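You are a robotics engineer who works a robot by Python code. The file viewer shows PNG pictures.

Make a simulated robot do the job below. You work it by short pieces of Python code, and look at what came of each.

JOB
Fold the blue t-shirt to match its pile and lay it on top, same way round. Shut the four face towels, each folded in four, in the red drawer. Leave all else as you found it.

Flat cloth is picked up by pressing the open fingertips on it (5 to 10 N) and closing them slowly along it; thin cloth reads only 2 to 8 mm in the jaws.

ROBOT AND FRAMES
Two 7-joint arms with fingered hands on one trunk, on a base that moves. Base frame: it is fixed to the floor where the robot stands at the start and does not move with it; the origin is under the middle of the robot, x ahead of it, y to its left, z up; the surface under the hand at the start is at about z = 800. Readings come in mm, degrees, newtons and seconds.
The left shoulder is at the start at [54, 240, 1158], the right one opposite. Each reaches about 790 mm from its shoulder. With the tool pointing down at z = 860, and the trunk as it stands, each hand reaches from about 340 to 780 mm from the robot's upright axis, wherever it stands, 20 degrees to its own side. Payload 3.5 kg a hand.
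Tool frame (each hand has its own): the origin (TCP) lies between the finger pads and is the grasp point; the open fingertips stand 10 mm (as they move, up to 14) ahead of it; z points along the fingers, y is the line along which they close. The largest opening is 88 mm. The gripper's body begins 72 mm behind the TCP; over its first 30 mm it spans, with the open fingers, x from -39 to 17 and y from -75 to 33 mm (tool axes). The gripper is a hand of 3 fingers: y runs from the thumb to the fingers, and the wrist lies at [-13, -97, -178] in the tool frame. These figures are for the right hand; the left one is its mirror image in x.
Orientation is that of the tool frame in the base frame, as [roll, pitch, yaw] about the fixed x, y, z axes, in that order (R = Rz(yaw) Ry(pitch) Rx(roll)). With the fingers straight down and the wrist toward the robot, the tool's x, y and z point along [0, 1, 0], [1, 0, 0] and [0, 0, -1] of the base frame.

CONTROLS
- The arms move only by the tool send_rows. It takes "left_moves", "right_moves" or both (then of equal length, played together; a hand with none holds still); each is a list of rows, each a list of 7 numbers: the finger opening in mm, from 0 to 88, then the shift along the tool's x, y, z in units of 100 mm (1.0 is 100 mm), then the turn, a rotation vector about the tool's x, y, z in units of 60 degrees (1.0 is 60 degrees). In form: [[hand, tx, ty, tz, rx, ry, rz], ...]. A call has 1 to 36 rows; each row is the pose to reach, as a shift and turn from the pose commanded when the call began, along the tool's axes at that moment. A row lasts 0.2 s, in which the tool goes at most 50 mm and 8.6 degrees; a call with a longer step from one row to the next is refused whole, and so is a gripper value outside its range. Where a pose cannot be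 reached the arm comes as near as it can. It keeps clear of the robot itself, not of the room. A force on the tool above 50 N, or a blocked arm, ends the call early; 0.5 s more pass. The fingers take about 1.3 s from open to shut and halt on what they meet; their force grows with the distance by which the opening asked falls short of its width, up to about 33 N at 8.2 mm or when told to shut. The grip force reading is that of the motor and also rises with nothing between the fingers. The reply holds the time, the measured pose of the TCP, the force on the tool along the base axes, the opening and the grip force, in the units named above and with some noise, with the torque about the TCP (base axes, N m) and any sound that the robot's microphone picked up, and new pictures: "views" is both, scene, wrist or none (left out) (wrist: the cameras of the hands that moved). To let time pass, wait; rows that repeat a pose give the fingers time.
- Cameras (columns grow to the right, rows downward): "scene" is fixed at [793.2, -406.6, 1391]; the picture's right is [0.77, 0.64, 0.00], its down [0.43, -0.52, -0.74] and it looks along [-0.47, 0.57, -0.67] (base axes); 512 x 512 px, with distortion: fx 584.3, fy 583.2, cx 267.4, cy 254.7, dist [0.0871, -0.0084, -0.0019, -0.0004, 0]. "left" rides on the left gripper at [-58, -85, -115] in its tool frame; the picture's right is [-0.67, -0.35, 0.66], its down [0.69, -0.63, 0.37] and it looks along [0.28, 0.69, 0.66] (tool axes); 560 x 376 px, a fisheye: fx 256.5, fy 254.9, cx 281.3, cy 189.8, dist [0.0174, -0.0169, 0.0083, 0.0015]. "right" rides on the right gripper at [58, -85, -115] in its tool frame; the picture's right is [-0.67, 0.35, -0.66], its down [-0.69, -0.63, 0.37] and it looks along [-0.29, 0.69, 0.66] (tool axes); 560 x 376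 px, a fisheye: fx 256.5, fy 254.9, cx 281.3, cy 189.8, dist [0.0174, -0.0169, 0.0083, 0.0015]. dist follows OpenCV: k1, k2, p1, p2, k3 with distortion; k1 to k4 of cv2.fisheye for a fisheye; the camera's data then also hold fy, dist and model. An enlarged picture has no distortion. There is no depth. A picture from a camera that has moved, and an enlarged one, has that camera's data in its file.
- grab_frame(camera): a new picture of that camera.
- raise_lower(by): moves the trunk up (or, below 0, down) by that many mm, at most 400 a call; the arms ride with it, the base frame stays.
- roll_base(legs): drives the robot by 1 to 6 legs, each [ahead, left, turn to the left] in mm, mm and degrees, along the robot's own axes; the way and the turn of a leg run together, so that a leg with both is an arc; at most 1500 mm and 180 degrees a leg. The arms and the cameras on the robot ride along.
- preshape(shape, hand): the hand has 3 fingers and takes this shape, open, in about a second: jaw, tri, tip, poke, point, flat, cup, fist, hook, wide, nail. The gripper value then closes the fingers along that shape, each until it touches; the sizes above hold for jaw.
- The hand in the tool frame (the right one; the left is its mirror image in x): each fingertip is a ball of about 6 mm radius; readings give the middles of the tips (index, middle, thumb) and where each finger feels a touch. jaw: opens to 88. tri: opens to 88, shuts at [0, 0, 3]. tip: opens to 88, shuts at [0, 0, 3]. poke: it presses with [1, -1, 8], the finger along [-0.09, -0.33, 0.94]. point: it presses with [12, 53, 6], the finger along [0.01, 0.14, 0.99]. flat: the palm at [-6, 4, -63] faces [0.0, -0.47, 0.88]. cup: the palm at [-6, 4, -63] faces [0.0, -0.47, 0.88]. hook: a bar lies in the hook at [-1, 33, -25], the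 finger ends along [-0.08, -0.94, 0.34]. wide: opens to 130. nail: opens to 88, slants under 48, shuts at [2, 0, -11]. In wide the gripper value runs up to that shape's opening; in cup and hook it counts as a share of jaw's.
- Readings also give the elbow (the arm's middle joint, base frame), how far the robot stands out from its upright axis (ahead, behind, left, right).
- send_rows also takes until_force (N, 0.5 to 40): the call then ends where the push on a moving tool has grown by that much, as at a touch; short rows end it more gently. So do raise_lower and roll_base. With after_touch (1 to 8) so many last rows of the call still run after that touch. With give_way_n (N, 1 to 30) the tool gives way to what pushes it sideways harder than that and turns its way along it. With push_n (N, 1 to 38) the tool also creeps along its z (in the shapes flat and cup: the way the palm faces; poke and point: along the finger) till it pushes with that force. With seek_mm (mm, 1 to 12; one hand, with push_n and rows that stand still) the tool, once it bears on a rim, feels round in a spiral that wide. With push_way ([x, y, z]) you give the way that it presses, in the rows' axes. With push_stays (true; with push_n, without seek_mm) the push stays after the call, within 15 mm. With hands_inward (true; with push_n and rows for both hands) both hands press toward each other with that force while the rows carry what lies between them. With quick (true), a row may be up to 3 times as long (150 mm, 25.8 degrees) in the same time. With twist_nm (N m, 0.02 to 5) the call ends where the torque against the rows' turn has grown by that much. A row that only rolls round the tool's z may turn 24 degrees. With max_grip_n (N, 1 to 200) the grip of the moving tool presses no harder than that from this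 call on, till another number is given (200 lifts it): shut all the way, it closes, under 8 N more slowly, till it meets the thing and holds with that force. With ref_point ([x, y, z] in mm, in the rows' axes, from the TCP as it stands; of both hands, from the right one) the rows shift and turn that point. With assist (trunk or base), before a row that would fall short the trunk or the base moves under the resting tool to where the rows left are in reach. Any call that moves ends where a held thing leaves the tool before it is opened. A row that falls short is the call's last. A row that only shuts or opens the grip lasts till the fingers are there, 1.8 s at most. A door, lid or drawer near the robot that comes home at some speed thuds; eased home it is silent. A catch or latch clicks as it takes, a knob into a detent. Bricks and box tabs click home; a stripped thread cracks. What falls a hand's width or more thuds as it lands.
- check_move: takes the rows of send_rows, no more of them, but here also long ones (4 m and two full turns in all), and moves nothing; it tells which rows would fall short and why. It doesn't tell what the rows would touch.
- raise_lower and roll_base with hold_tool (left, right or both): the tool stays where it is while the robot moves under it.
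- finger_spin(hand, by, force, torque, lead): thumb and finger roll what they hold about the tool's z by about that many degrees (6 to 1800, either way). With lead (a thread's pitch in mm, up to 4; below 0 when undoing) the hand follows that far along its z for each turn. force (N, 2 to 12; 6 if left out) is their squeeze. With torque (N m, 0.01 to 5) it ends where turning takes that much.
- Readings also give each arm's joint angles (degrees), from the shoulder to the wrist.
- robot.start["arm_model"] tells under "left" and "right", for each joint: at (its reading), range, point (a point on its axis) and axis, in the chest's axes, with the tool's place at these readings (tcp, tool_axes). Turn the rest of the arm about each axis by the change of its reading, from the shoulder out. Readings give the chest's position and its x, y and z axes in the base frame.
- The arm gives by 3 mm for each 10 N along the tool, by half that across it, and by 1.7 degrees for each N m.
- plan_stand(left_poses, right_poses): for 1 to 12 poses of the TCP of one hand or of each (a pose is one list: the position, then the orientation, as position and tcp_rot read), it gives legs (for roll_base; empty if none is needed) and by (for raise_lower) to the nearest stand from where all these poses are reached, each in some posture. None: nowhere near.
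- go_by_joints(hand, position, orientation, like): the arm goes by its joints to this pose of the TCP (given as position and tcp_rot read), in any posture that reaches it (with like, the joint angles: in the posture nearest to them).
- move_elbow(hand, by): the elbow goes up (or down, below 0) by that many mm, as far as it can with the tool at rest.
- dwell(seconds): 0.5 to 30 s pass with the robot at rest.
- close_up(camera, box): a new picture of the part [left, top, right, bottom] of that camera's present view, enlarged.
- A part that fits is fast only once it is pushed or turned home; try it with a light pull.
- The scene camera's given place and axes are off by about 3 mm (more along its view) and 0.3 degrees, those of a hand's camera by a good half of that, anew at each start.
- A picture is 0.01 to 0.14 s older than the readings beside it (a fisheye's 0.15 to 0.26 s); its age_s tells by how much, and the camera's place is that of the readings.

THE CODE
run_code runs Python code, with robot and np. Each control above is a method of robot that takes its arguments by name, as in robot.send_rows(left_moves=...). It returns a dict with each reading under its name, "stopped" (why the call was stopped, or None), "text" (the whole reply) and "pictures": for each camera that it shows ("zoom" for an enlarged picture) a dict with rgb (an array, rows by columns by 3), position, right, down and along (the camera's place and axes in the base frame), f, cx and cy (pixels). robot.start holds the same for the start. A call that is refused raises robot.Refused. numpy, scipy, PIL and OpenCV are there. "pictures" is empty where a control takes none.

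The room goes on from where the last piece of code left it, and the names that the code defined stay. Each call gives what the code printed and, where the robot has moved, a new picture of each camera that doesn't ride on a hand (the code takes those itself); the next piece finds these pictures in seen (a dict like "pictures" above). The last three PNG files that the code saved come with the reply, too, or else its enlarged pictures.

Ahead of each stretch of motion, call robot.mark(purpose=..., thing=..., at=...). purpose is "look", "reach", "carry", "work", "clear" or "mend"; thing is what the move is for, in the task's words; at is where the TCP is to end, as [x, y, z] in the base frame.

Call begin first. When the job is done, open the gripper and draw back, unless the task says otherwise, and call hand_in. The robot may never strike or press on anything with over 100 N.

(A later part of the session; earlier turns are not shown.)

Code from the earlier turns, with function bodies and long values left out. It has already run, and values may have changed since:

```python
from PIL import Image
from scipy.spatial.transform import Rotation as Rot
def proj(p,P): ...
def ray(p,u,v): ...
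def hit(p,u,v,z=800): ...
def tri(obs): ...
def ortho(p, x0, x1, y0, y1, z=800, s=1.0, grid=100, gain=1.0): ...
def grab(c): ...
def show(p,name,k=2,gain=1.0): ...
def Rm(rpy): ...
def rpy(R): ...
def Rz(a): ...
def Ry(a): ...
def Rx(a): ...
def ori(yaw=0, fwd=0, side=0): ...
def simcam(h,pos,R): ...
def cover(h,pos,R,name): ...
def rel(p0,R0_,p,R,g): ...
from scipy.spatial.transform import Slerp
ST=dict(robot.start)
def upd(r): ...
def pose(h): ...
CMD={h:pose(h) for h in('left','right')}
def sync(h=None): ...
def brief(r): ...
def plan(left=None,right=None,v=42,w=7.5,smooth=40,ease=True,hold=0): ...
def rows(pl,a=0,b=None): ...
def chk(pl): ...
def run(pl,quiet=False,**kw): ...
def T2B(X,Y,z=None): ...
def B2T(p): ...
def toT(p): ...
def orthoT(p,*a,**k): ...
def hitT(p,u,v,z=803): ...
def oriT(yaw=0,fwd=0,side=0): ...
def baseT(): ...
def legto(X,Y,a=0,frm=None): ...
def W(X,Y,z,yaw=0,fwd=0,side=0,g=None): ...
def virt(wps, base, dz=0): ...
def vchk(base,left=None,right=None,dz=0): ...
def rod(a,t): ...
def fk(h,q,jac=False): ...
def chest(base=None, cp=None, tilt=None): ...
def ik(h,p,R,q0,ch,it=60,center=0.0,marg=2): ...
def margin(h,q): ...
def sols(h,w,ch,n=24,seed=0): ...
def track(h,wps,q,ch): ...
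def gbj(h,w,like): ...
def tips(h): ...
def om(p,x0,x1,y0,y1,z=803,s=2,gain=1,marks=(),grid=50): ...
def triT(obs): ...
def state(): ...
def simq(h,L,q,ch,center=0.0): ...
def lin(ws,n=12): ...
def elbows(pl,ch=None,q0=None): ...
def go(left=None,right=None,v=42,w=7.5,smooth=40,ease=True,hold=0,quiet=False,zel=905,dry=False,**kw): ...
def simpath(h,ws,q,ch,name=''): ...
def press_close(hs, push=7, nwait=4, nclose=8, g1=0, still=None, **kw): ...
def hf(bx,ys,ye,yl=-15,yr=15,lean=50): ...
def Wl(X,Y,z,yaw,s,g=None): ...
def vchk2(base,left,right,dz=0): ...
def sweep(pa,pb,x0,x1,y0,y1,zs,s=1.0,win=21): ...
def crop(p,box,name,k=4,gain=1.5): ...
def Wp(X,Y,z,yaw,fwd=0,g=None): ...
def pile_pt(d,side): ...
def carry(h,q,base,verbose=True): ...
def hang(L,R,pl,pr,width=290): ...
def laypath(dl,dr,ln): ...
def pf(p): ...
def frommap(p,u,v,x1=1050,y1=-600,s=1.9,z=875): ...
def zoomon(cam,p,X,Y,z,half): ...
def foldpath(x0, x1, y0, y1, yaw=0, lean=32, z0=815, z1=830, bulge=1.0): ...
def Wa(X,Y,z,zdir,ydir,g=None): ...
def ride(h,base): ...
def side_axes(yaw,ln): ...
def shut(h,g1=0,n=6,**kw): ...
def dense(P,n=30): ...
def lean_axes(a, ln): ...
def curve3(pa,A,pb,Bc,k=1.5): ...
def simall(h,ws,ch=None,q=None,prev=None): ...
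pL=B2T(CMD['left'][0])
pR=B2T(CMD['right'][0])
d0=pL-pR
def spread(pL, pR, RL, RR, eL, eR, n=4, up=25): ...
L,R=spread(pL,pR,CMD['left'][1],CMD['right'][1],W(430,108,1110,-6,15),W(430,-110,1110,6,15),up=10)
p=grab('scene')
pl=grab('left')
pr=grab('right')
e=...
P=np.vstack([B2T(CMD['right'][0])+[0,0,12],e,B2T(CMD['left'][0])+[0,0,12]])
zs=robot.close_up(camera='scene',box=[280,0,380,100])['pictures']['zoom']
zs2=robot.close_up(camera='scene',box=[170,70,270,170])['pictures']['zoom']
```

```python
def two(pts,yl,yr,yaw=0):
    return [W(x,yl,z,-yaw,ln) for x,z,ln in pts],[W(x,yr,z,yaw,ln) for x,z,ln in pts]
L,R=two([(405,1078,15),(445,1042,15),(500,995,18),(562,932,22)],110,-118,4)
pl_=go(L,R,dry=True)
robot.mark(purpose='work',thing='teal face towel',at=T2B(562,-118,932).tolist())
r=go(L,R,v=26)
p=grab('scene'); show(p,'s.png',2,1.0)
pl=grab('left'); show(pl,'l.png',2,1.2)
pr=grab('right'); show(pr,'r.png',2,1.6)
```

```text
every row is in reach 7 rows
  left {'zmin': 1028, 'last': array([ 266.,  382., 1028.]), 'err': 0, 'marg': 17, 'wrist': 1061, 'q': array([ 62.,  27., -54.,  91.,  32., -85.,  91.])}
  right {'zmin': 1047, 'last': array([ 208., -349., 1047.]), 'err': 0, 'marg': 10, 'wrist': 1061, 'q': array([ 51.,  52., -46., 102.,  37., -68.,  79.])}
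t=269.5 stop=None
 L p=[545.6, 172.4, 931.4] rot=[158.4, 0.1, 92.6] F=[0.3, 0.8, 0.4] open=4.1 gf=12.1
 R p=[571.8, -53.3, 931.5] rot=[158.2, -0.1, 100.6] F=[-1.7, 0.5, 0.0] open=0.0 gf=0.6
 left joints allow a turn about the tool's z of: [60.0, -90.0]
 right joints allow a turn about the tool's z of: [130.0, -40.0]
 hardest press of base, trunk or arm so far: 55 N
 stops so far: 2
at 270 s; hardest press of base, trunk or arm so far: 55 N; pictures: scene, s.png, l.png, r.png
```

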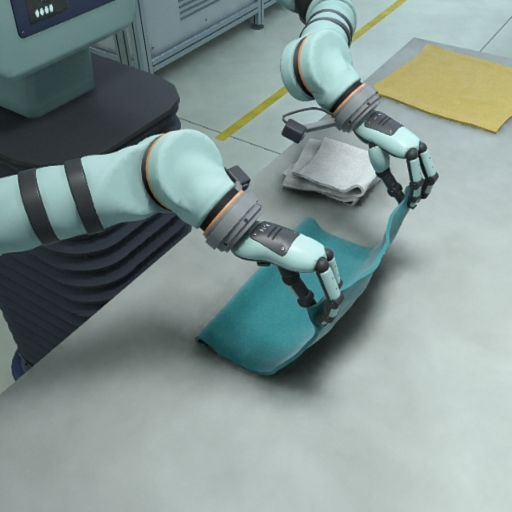

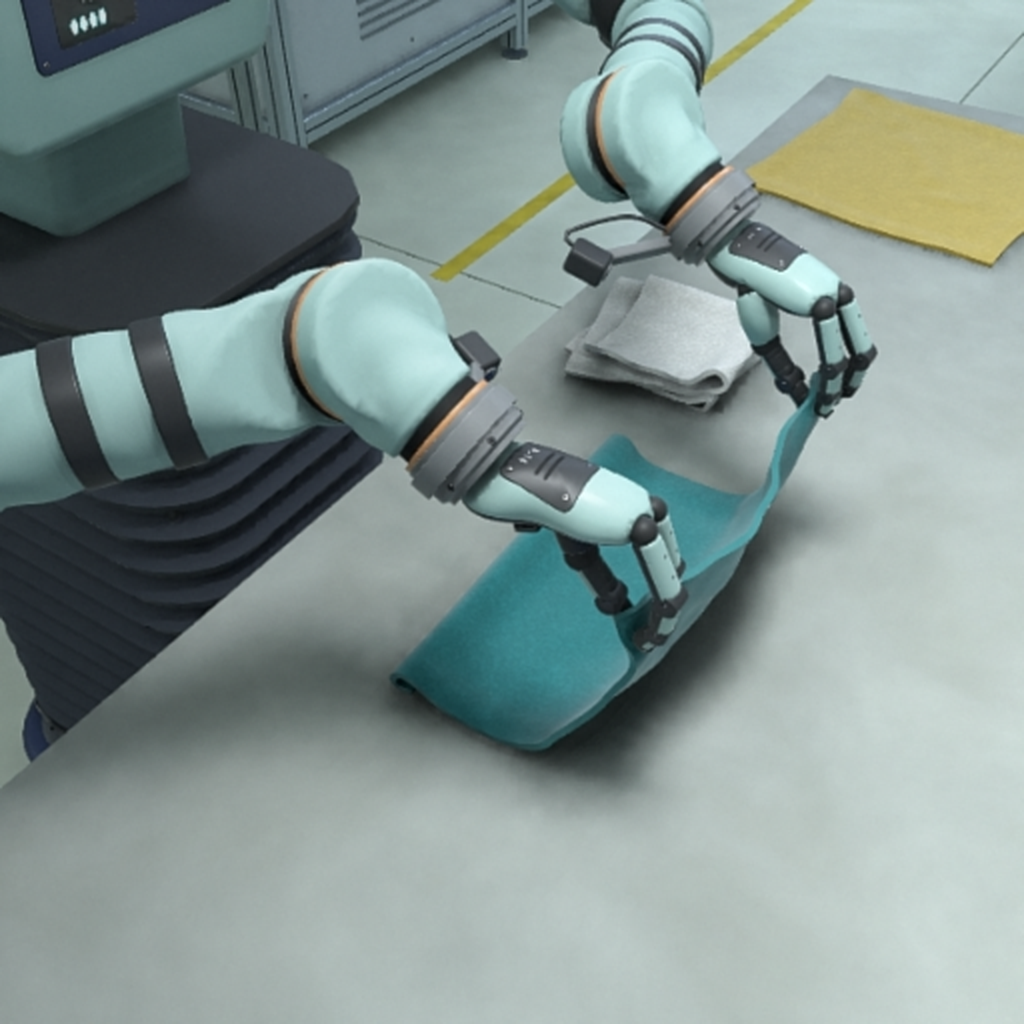

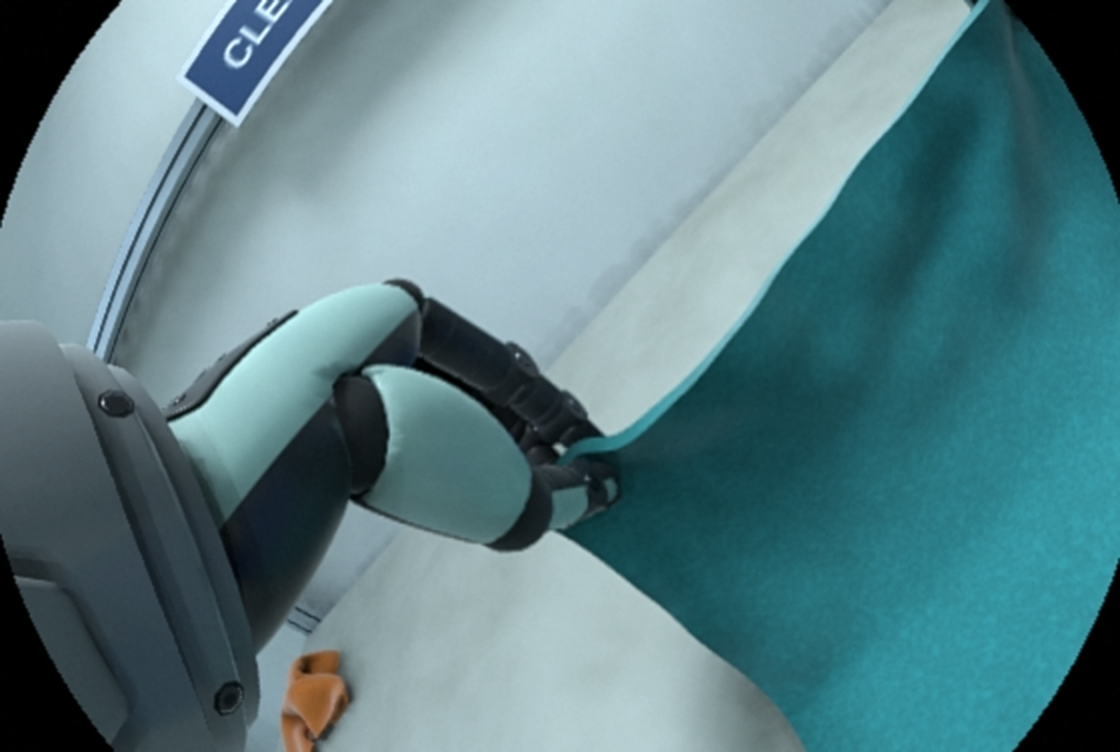

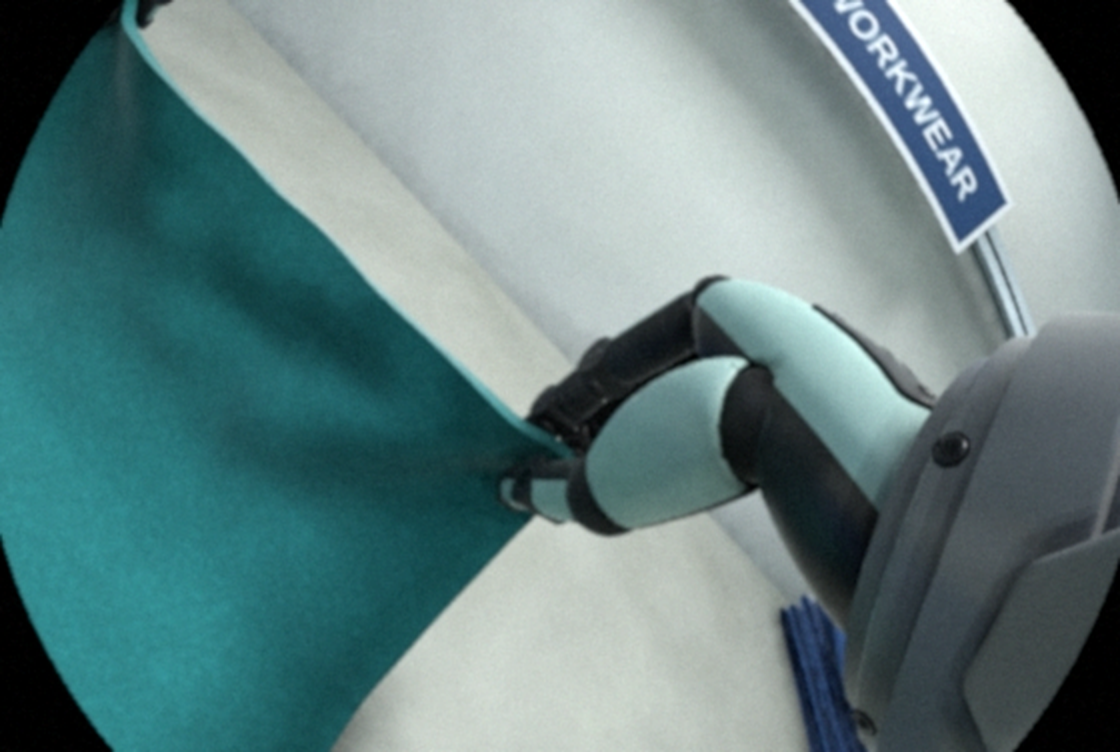

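```python
zs=robot.close_up(camera='scene',box=[180,290,290,400])['pictures']['zoom']; show(zs,'zs.png',1.5,1.2)
zs2=robot.close_up(camera='scene',box=[270,180,380,290])['pictures']['zoom']; show(zs2,'zs2.png',1.5,1.2)
om(p,350,620,-200,180,z=806,s=2.5).save('m.png'); print(ST['right_fingertips'],ST['left_fingertips'])
```

```text
[[6.6, 7.5, 2.2], [-9.9, 5.2, 3.7], [0.4, -6.9, 2.9]] [[-5.3, 8.0, 4.0], [10.0, 6.7, 1.9], [-1.0, -5.1, 2.1]]
at 270 s; hardest press of base, trunk or arm so far: 55 N; pictures: zs.png, zs2.png, m.png
```

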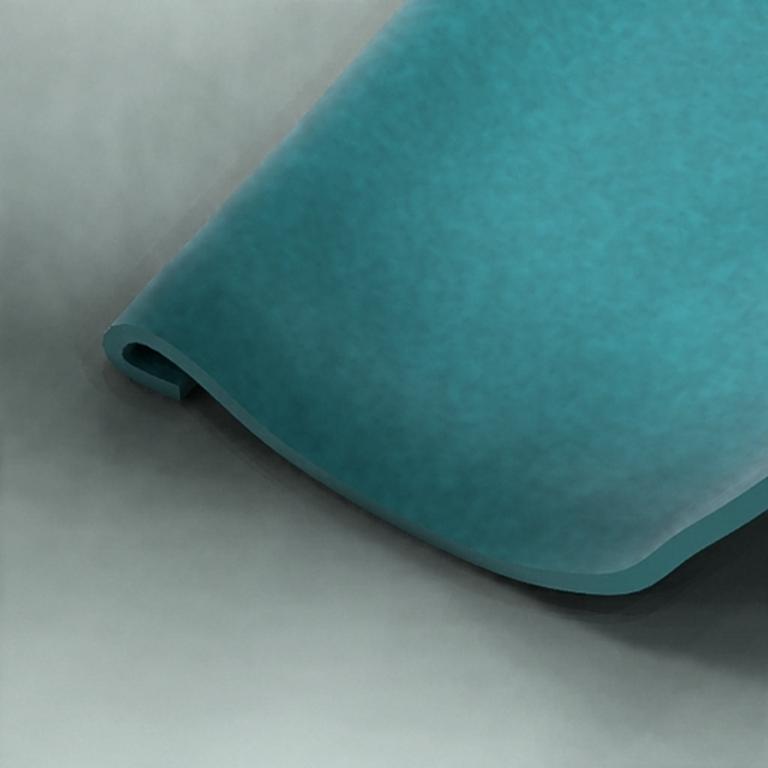

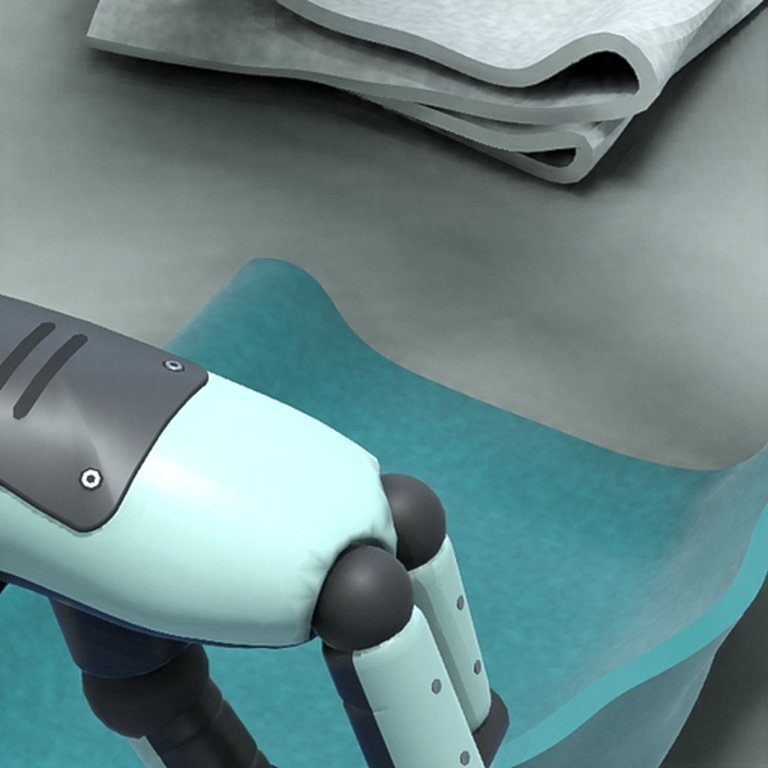

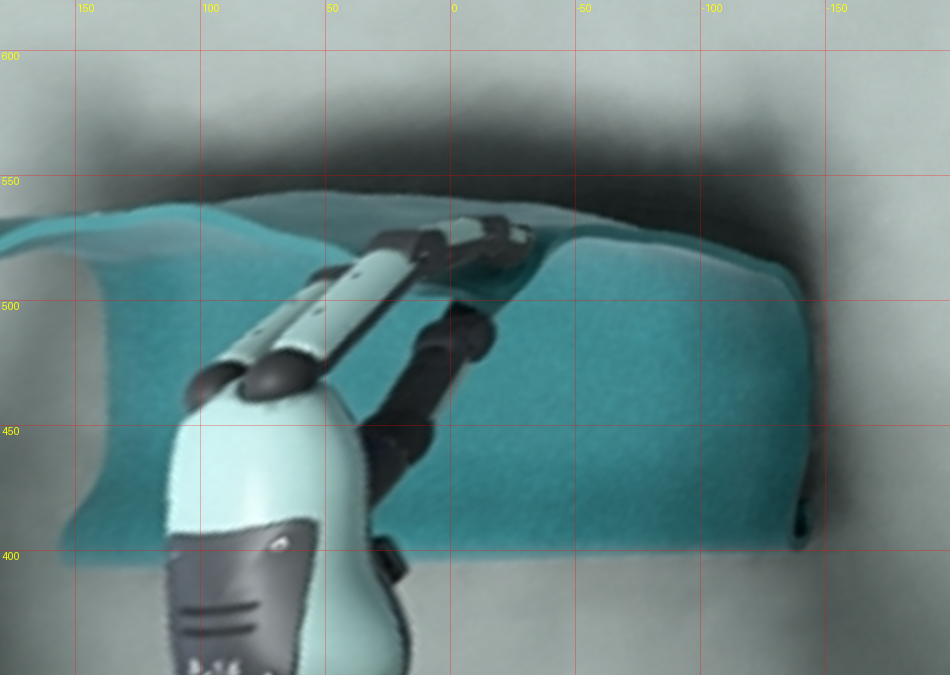

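```python
zs=zoomon('scene',p,562,-118,935,40); show(zs,'zs.png',1.5,1.3)
zr=zoomon('right',pr,562,-118,935,45); show(zr,'zr.png',1.5,2)
print({k:v for k,v in ST.items() if 'touch' in k or 'opening' in k or 'finger_force' in k})
```

```text
{'left_opening': 4.1, 'left_finger_force': 12.1, 'right_opening': 0.0, 'right_finger_force': 0.6}
at 270 s; hardest press of base, trunk or arm so far: 55 N; pictures: zs.png, zr.png
```

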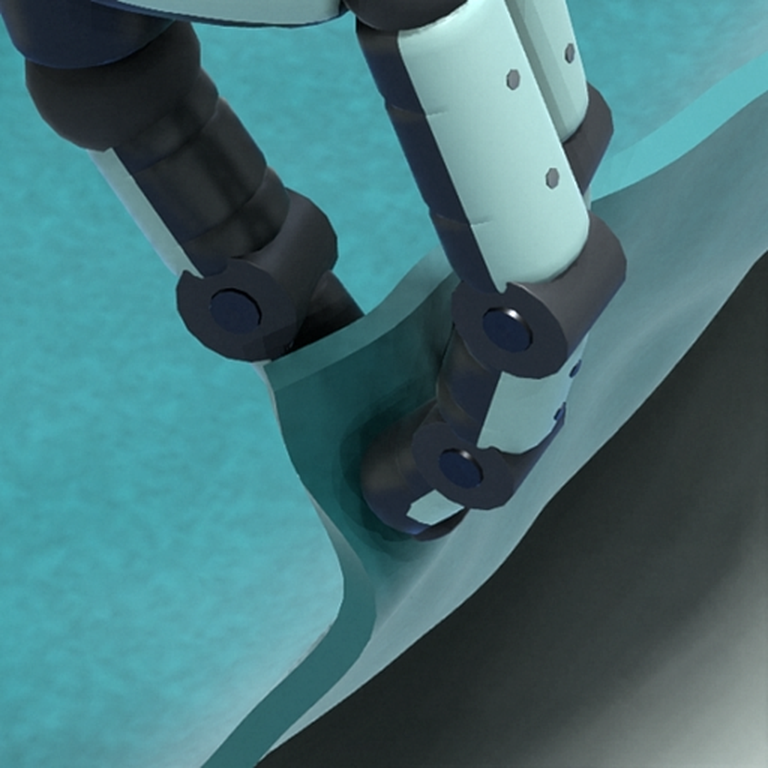

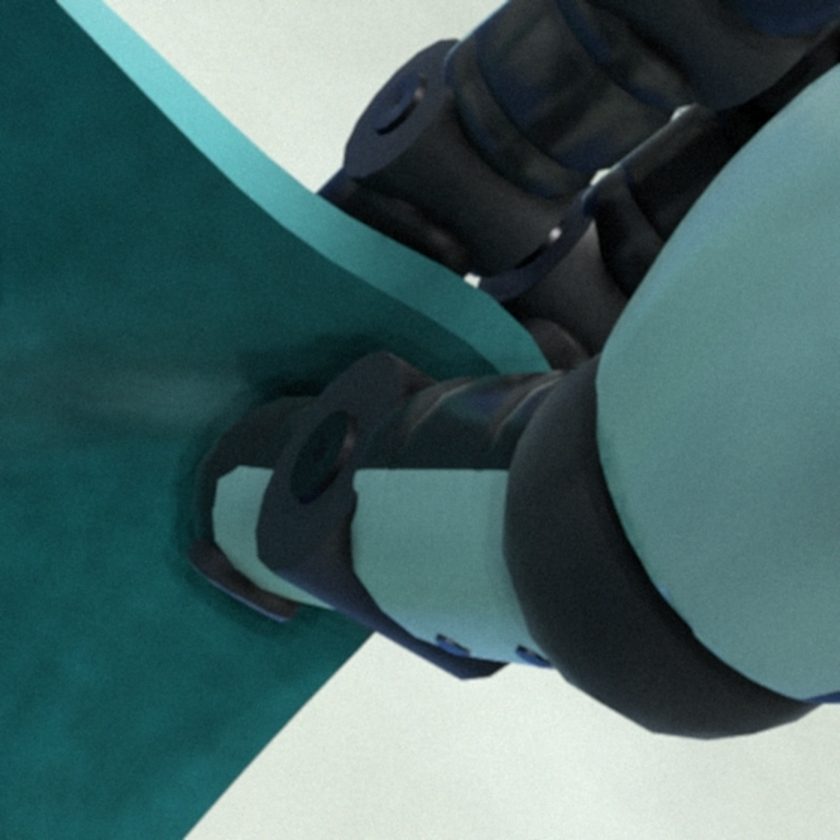

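```python
L,R=two([(530,1000,20),(525,1035,20),(565,1028,20)],110,-118,4)
robot.mark(purpose='mend',thing='teal face towel',at=T2B(565,-118,1028).tolist())
r=go(L,R,v=24,smooth=15)
p=grab('scene'); show(p,'s.png',2,1.0)
zs=zoomon('scene',p,440,-140,815,55); show(zs,'zs.png',1.3,1.2)
zs2=zoomon('scene',p,440,130,815,55); show(zs2,'zs2.png',1.3,1.2)
```

```text
t=271.9 stop=None
 L p=[549.3, 172.6, 1027.8] rot=[159.8, -0.1, 92.5] F=[0.8, 0.9, -1.2] open=4.1 gf=12.0
 R p=[574.8, -53.7, 1028.1] rot=[159.9, 0.2, 100.6] F=[-1.3, -0.6, -0.1] open=0.0 gf=0.5
 left joints allow a turn about the tool's z of: [130.0, -90.0]
 right joints allow a turn about the tool's z of: [70.0, -280.0]
 hardest press of base, trunk or arm so far: 55 N
 stops so far: 2
at 273 s; hardest press of base, trunk or arm so far: 55 N; pictures: scene, s.png, zs.png, zs2.png
```

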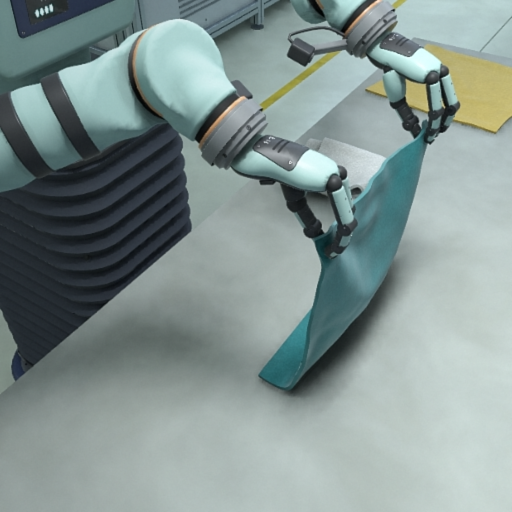

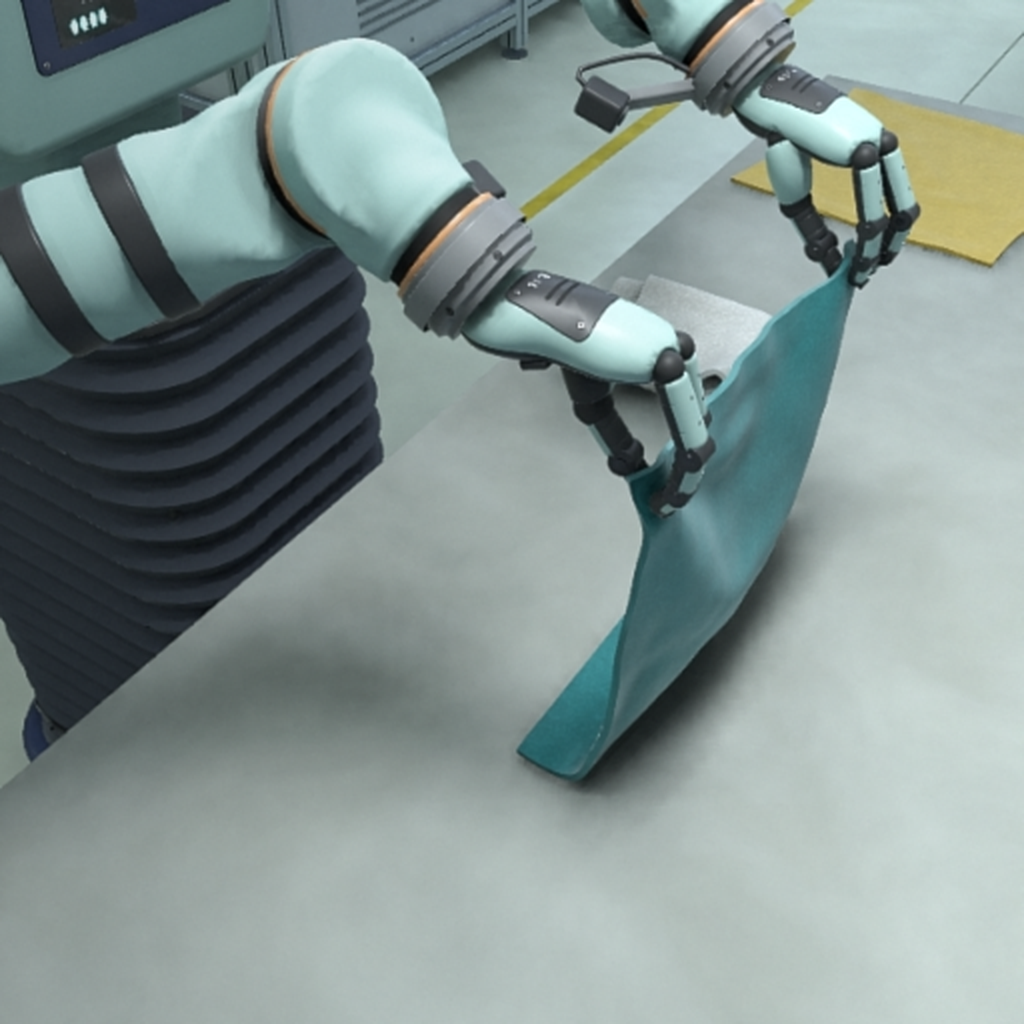

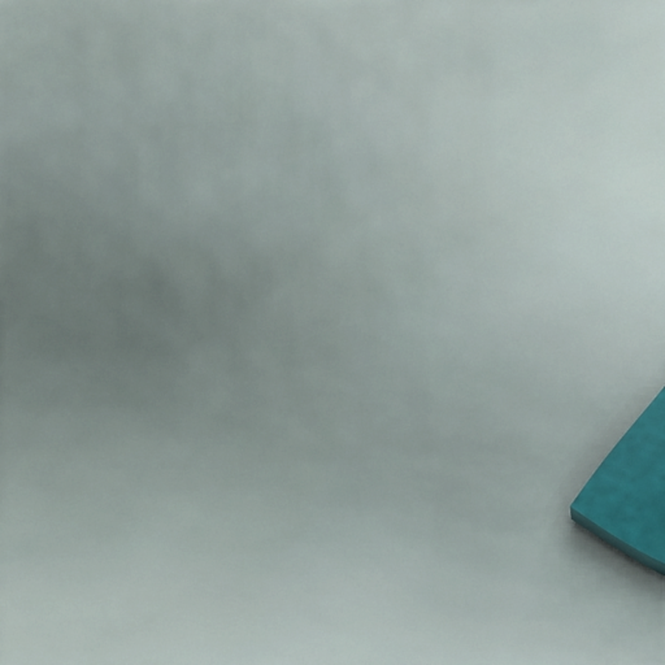

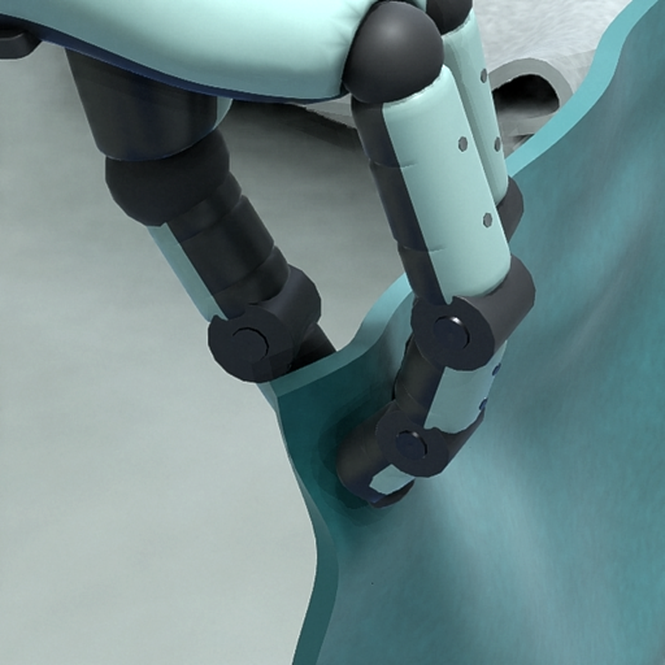

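```python
L,R=two([(600,990,24),(640,938,28)],110,-118,4)
robot.mark(purpose='work',thing='teal face towel',at=T2B(640,-118,938).tolist())
r=go(L,R,v=28)
p=grab('scene'); show(p,'s.png',2,1.0)
om(p,450,700,-200,180,z=805,s=2.5).save('m.png')
```

```text
t=275.1 stop=None
 L p=[623.5, 181.7, 938.8] rot=[151.8, 0.1, 92.3] F=[0.9, -0.4, -0.1] open=4.1 gf=11.6
 R p=[649.1, -44.6, 938.1] rot=[151.9, -0.2, 100.4] F=[0.0, -0.2, -1.3] open=0.0 gf=0.8
 left joints allow a turn about the tool's z of: [50.0, -70.0]
 right joints allow a turn about the tool's z of: [120.0, -30.0]
 hardest press of base, trunk or arm so far: 55 N
 stops so far: 2
at 275 s; hardest press of base, trunk or arm so far: 55 N; pictures: scene, s.png, m.png
```

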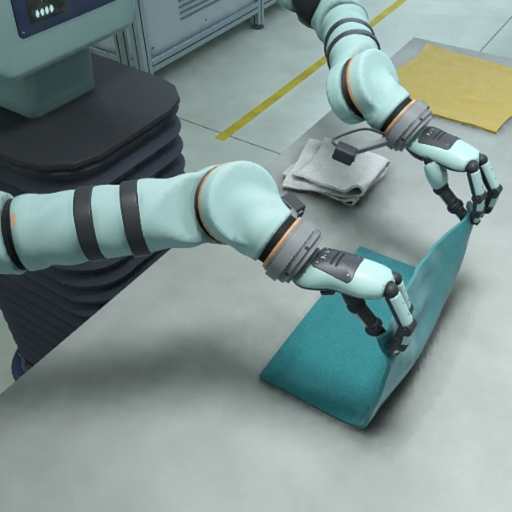

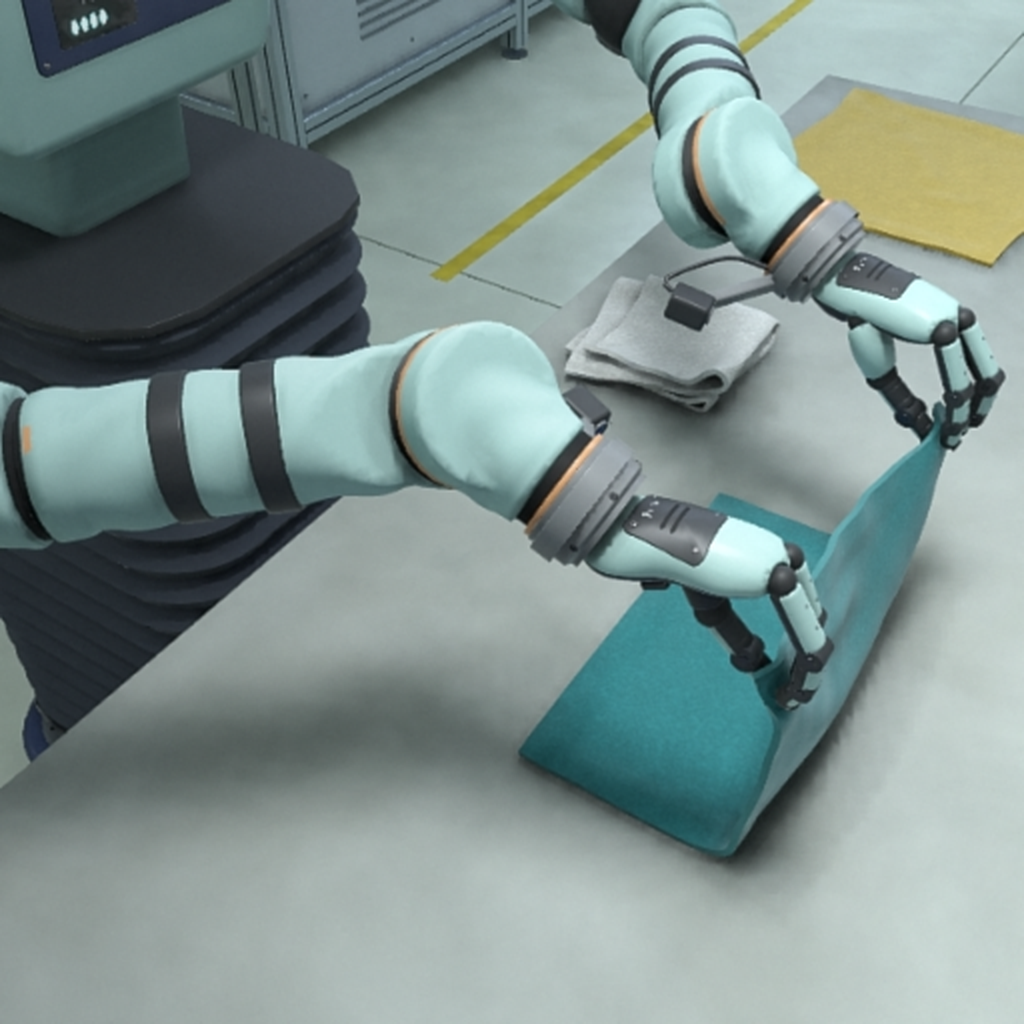

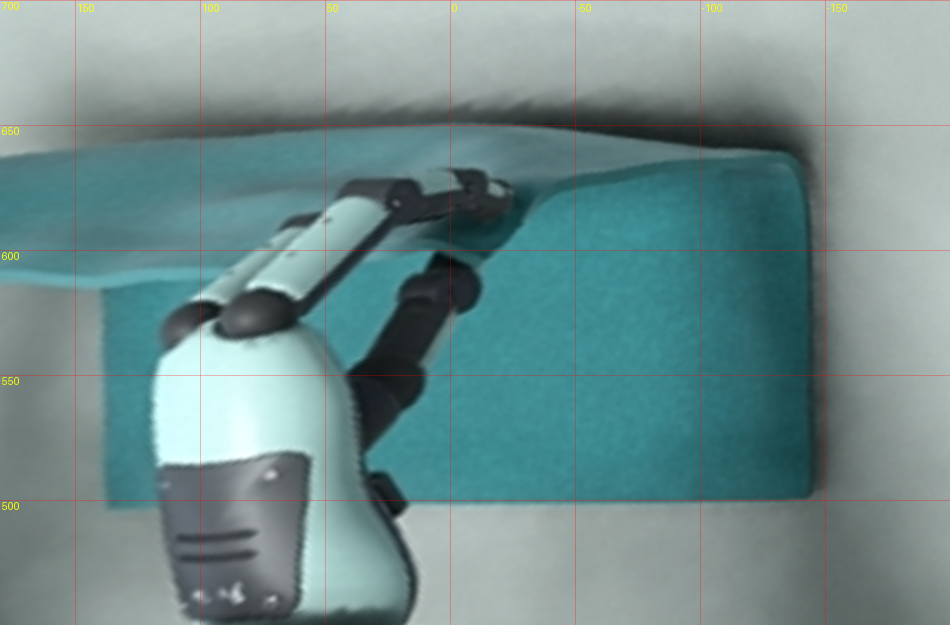

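```python
pts=[(610,930,32),(570,900,38),(540,860,42),(523,827,44)]
L=[W(x-2,110,z,-3,ln) for x,z,ln in pts]; R=[W(x+1,-121,z,3,ln) for x,z,ln in pts]
pl_=go(L,R,dry=True)
robot.mark(purpose='work',thing='teal face towel',at=T2B(524,-121,827).tolist())
r=go(L,R,v=24)
p=grab('scene'); show(p,'s.png',2,1.0); pl=grab('left'); pr=grab('right')
A=om(pl,460,680,-60,180,z=808,s=2.5,gain=1.2); B=om(pr,460,680,-190,50,z=808,s=2.5,gain=1.8)
I=Image.new('RGB',(A.width+B.width,A.height)); I.paste(A,(0,0)); I.paste(B,(A.width,0)); I.save('m.png')
zs=zoomon('scene',p,560,-140,815,75); show(zs,'zs.png',1.5,1.2)
```

```text
every row is in reach 6 rows
  left {'zmin': 954, 'last': array([207., 385., 954.]), 'err': 0, 'marg': 47, 'wrist': 888, 'q': array([ 46.,  24., -68.,  87., -18., -76., 117.])}
  right {'zmin': 1007, 'last': array([ 108., -319.,  931.]), 'err': 0, 'marg': 45, 'wrist': 888, 'q': array([ 24.,  37., -39.,  97., -30., -45.,  97.])}
t=277.4 stop=None
 L p=[504.0, 168.1, 827.1] rot=[136.3, 0.0, 93.5] F=[0.0, 1.6, 1.0] open=4.3 gf=12.0
 R p=[534.2, -61.4, 826.2] rot=[136.1, 0.2, 99.6] F=[-1.7, 0.0, 0.7] open=0.0 gf=0.8
 left joints allow a turn about the tool's z of: [230.0, -70.0]
 right joints allow a turn about the tool's z of: [80.0, -290.0]
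 hardest press of base, trunk or arm so far: 55 N
 stops so far: 2
at 277 s; hardest press of base, trunk or arm so far: 55 N; pictures: scene, s.png, m.png, zs.png
```

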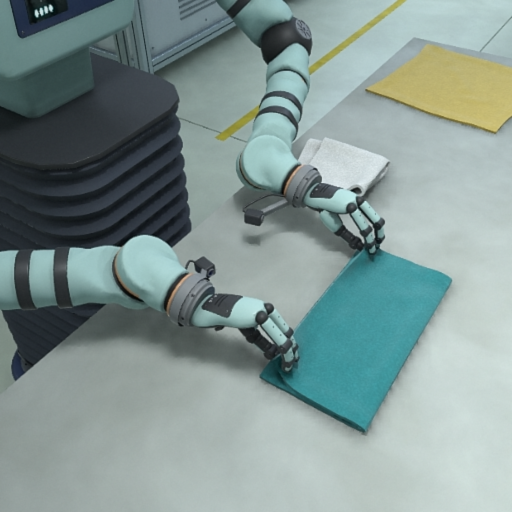

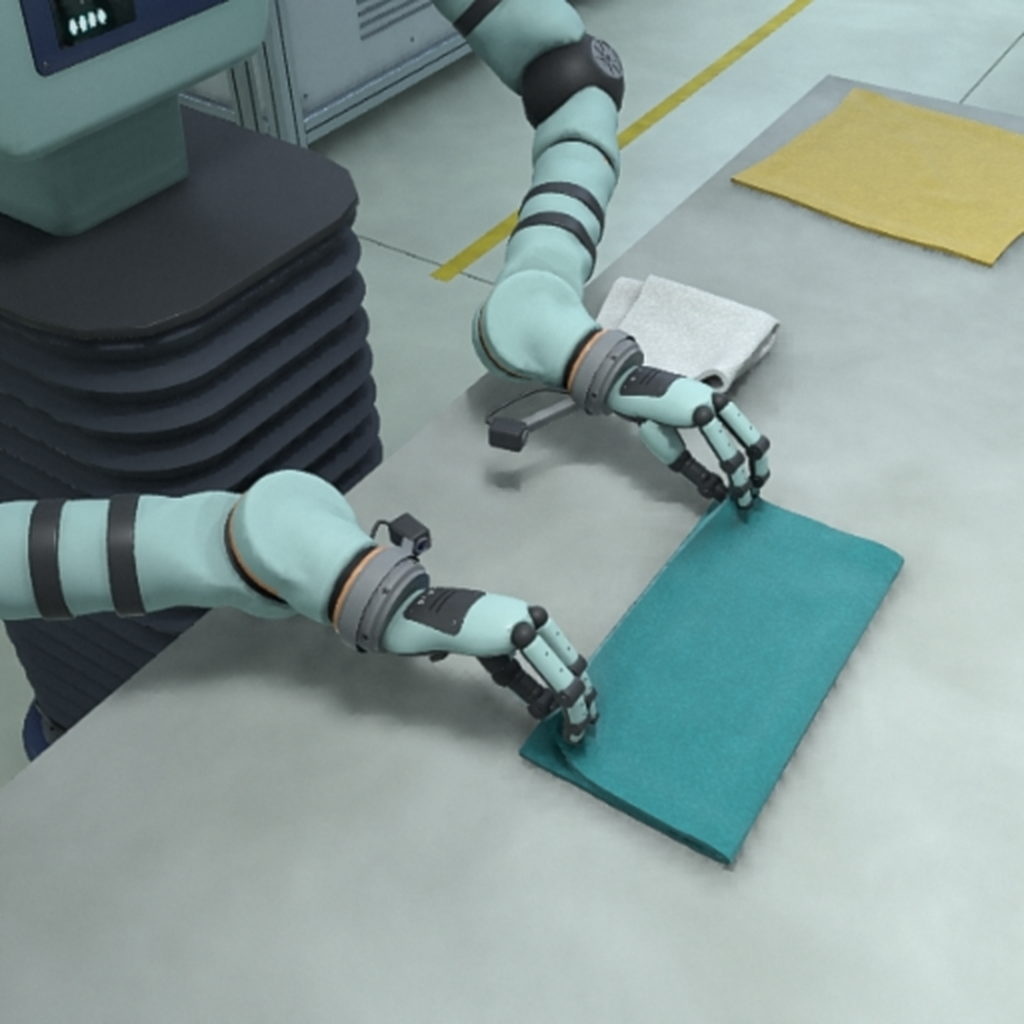

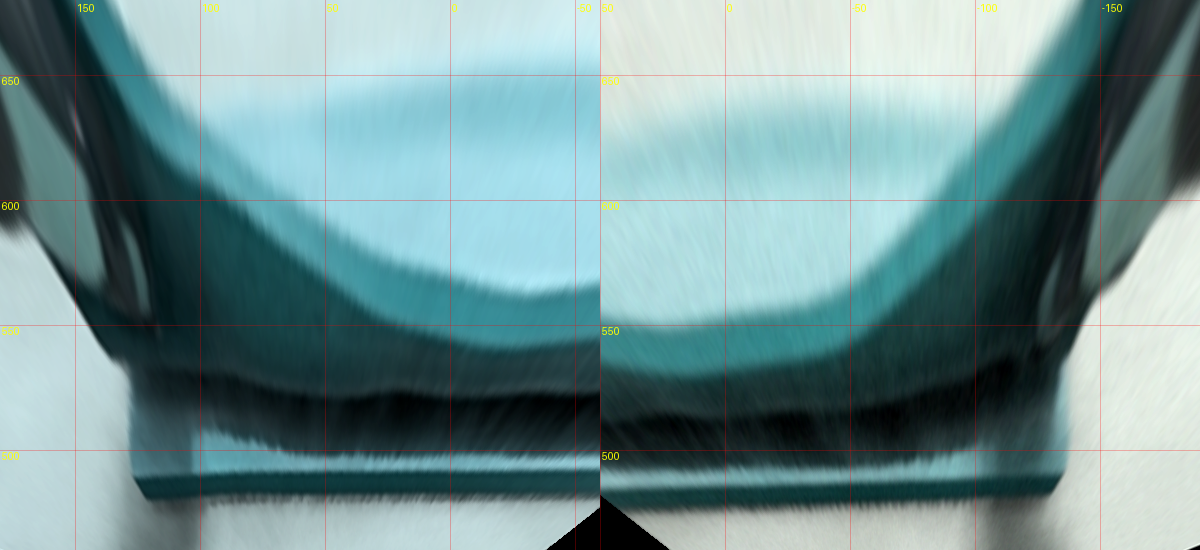

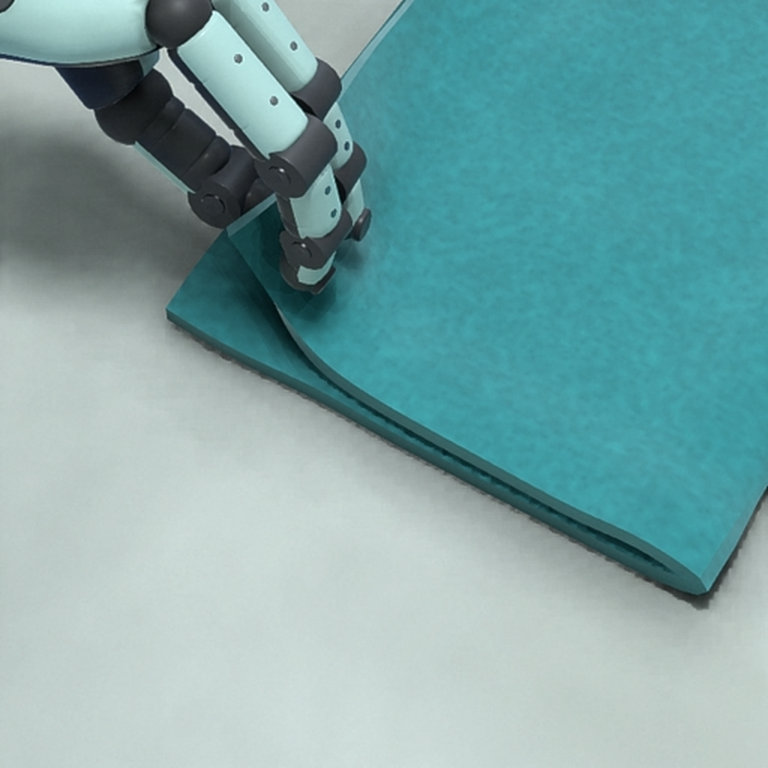

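```python
print(hitT(zs,167/1.5,311/1.5,805),hitT(zs,708/1.5,590/1.5,806))
print(hitT(p,904/2,560/2,808),hitT(p,720/2,494/2,805))
for z in (830,835,840): print(hitT(zs,228/1.5,231/1.5,z))
print(hitT(zs,320/1.5,362/1.5,810))
```

```text
[ 502.4 -143.4  805. ] [ 642.2 -140.8  806. ]
[638.7 138.8 808. ] [498.7 135.2 805. ]
[ 512.1 -132.   830. ]
[ 514.1 -135.3  835. ]
[ 516.2 -138.5  840. ]
[ 541.9 -139.   810. ]
at 277 s; hardest press of base, trunk or arm so far: 55 N; pictures: none, as the robot has not moved
```

```python
L=[W(526,110,833,-3,44,g=30),W(480,110,842,-3,40,g=34)]; R=[W(529,-121,833,3,44,g=30),W(483,-121,842,3,40,g=34)]
robot.mark(purpose='clear',thing='teal face towel',at=T2B(483,-121,842).tolist())
r=go(L,R,v=22,smooth=5)
print(ST['left_fingertips'],ST['right_fingertips'])
p=grab('scene'); show(p,'s.png',2,1.0); pl=grab('left'); pr=grab('right')
zs=zoomon('scene',p,560,-140,815,75); show(zs,'zs.png',1.5,1.2)
zs2=zoomon('scene',p,540,120,815,60); show(zs2,'zs2.png',1.5,1.2)
```

```text
t=279.0 stop=None
 L p=[465.1, 164.1, 841.7] rot=[139.6, -0.3, 93.8] F=[-0.7, 0.4, -0.1] open=32.4 gf=0.1
 R p=[493.6, -65.0, 842.5] rot=[140.1, -0.1, 99.5] F=[0.0, -0.8, -1.7] open=31.2 gf=0.0
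 left joints allow a turn about the tool's z of: [200.0, -60.0]
 right joints allow a turn about the tool's z of: [80.0, -290.0]
 hardest press of base, trunk or arm so far: 55 N
 stops so far: 2
[[-5.4, 23.0, 3.5], [9.1, 23.0, 3.4], [-0.6, -22.7, 2.5]] [[5.2, 23.3, 3.6], [-8.9, 22.4, 3.3], [0.9, -23.4, 3.3]]
at 279 s; hardest press of base, trunk or arm so far: 55 N; pictures: scene, s.png, zs.png, zs2.png
```

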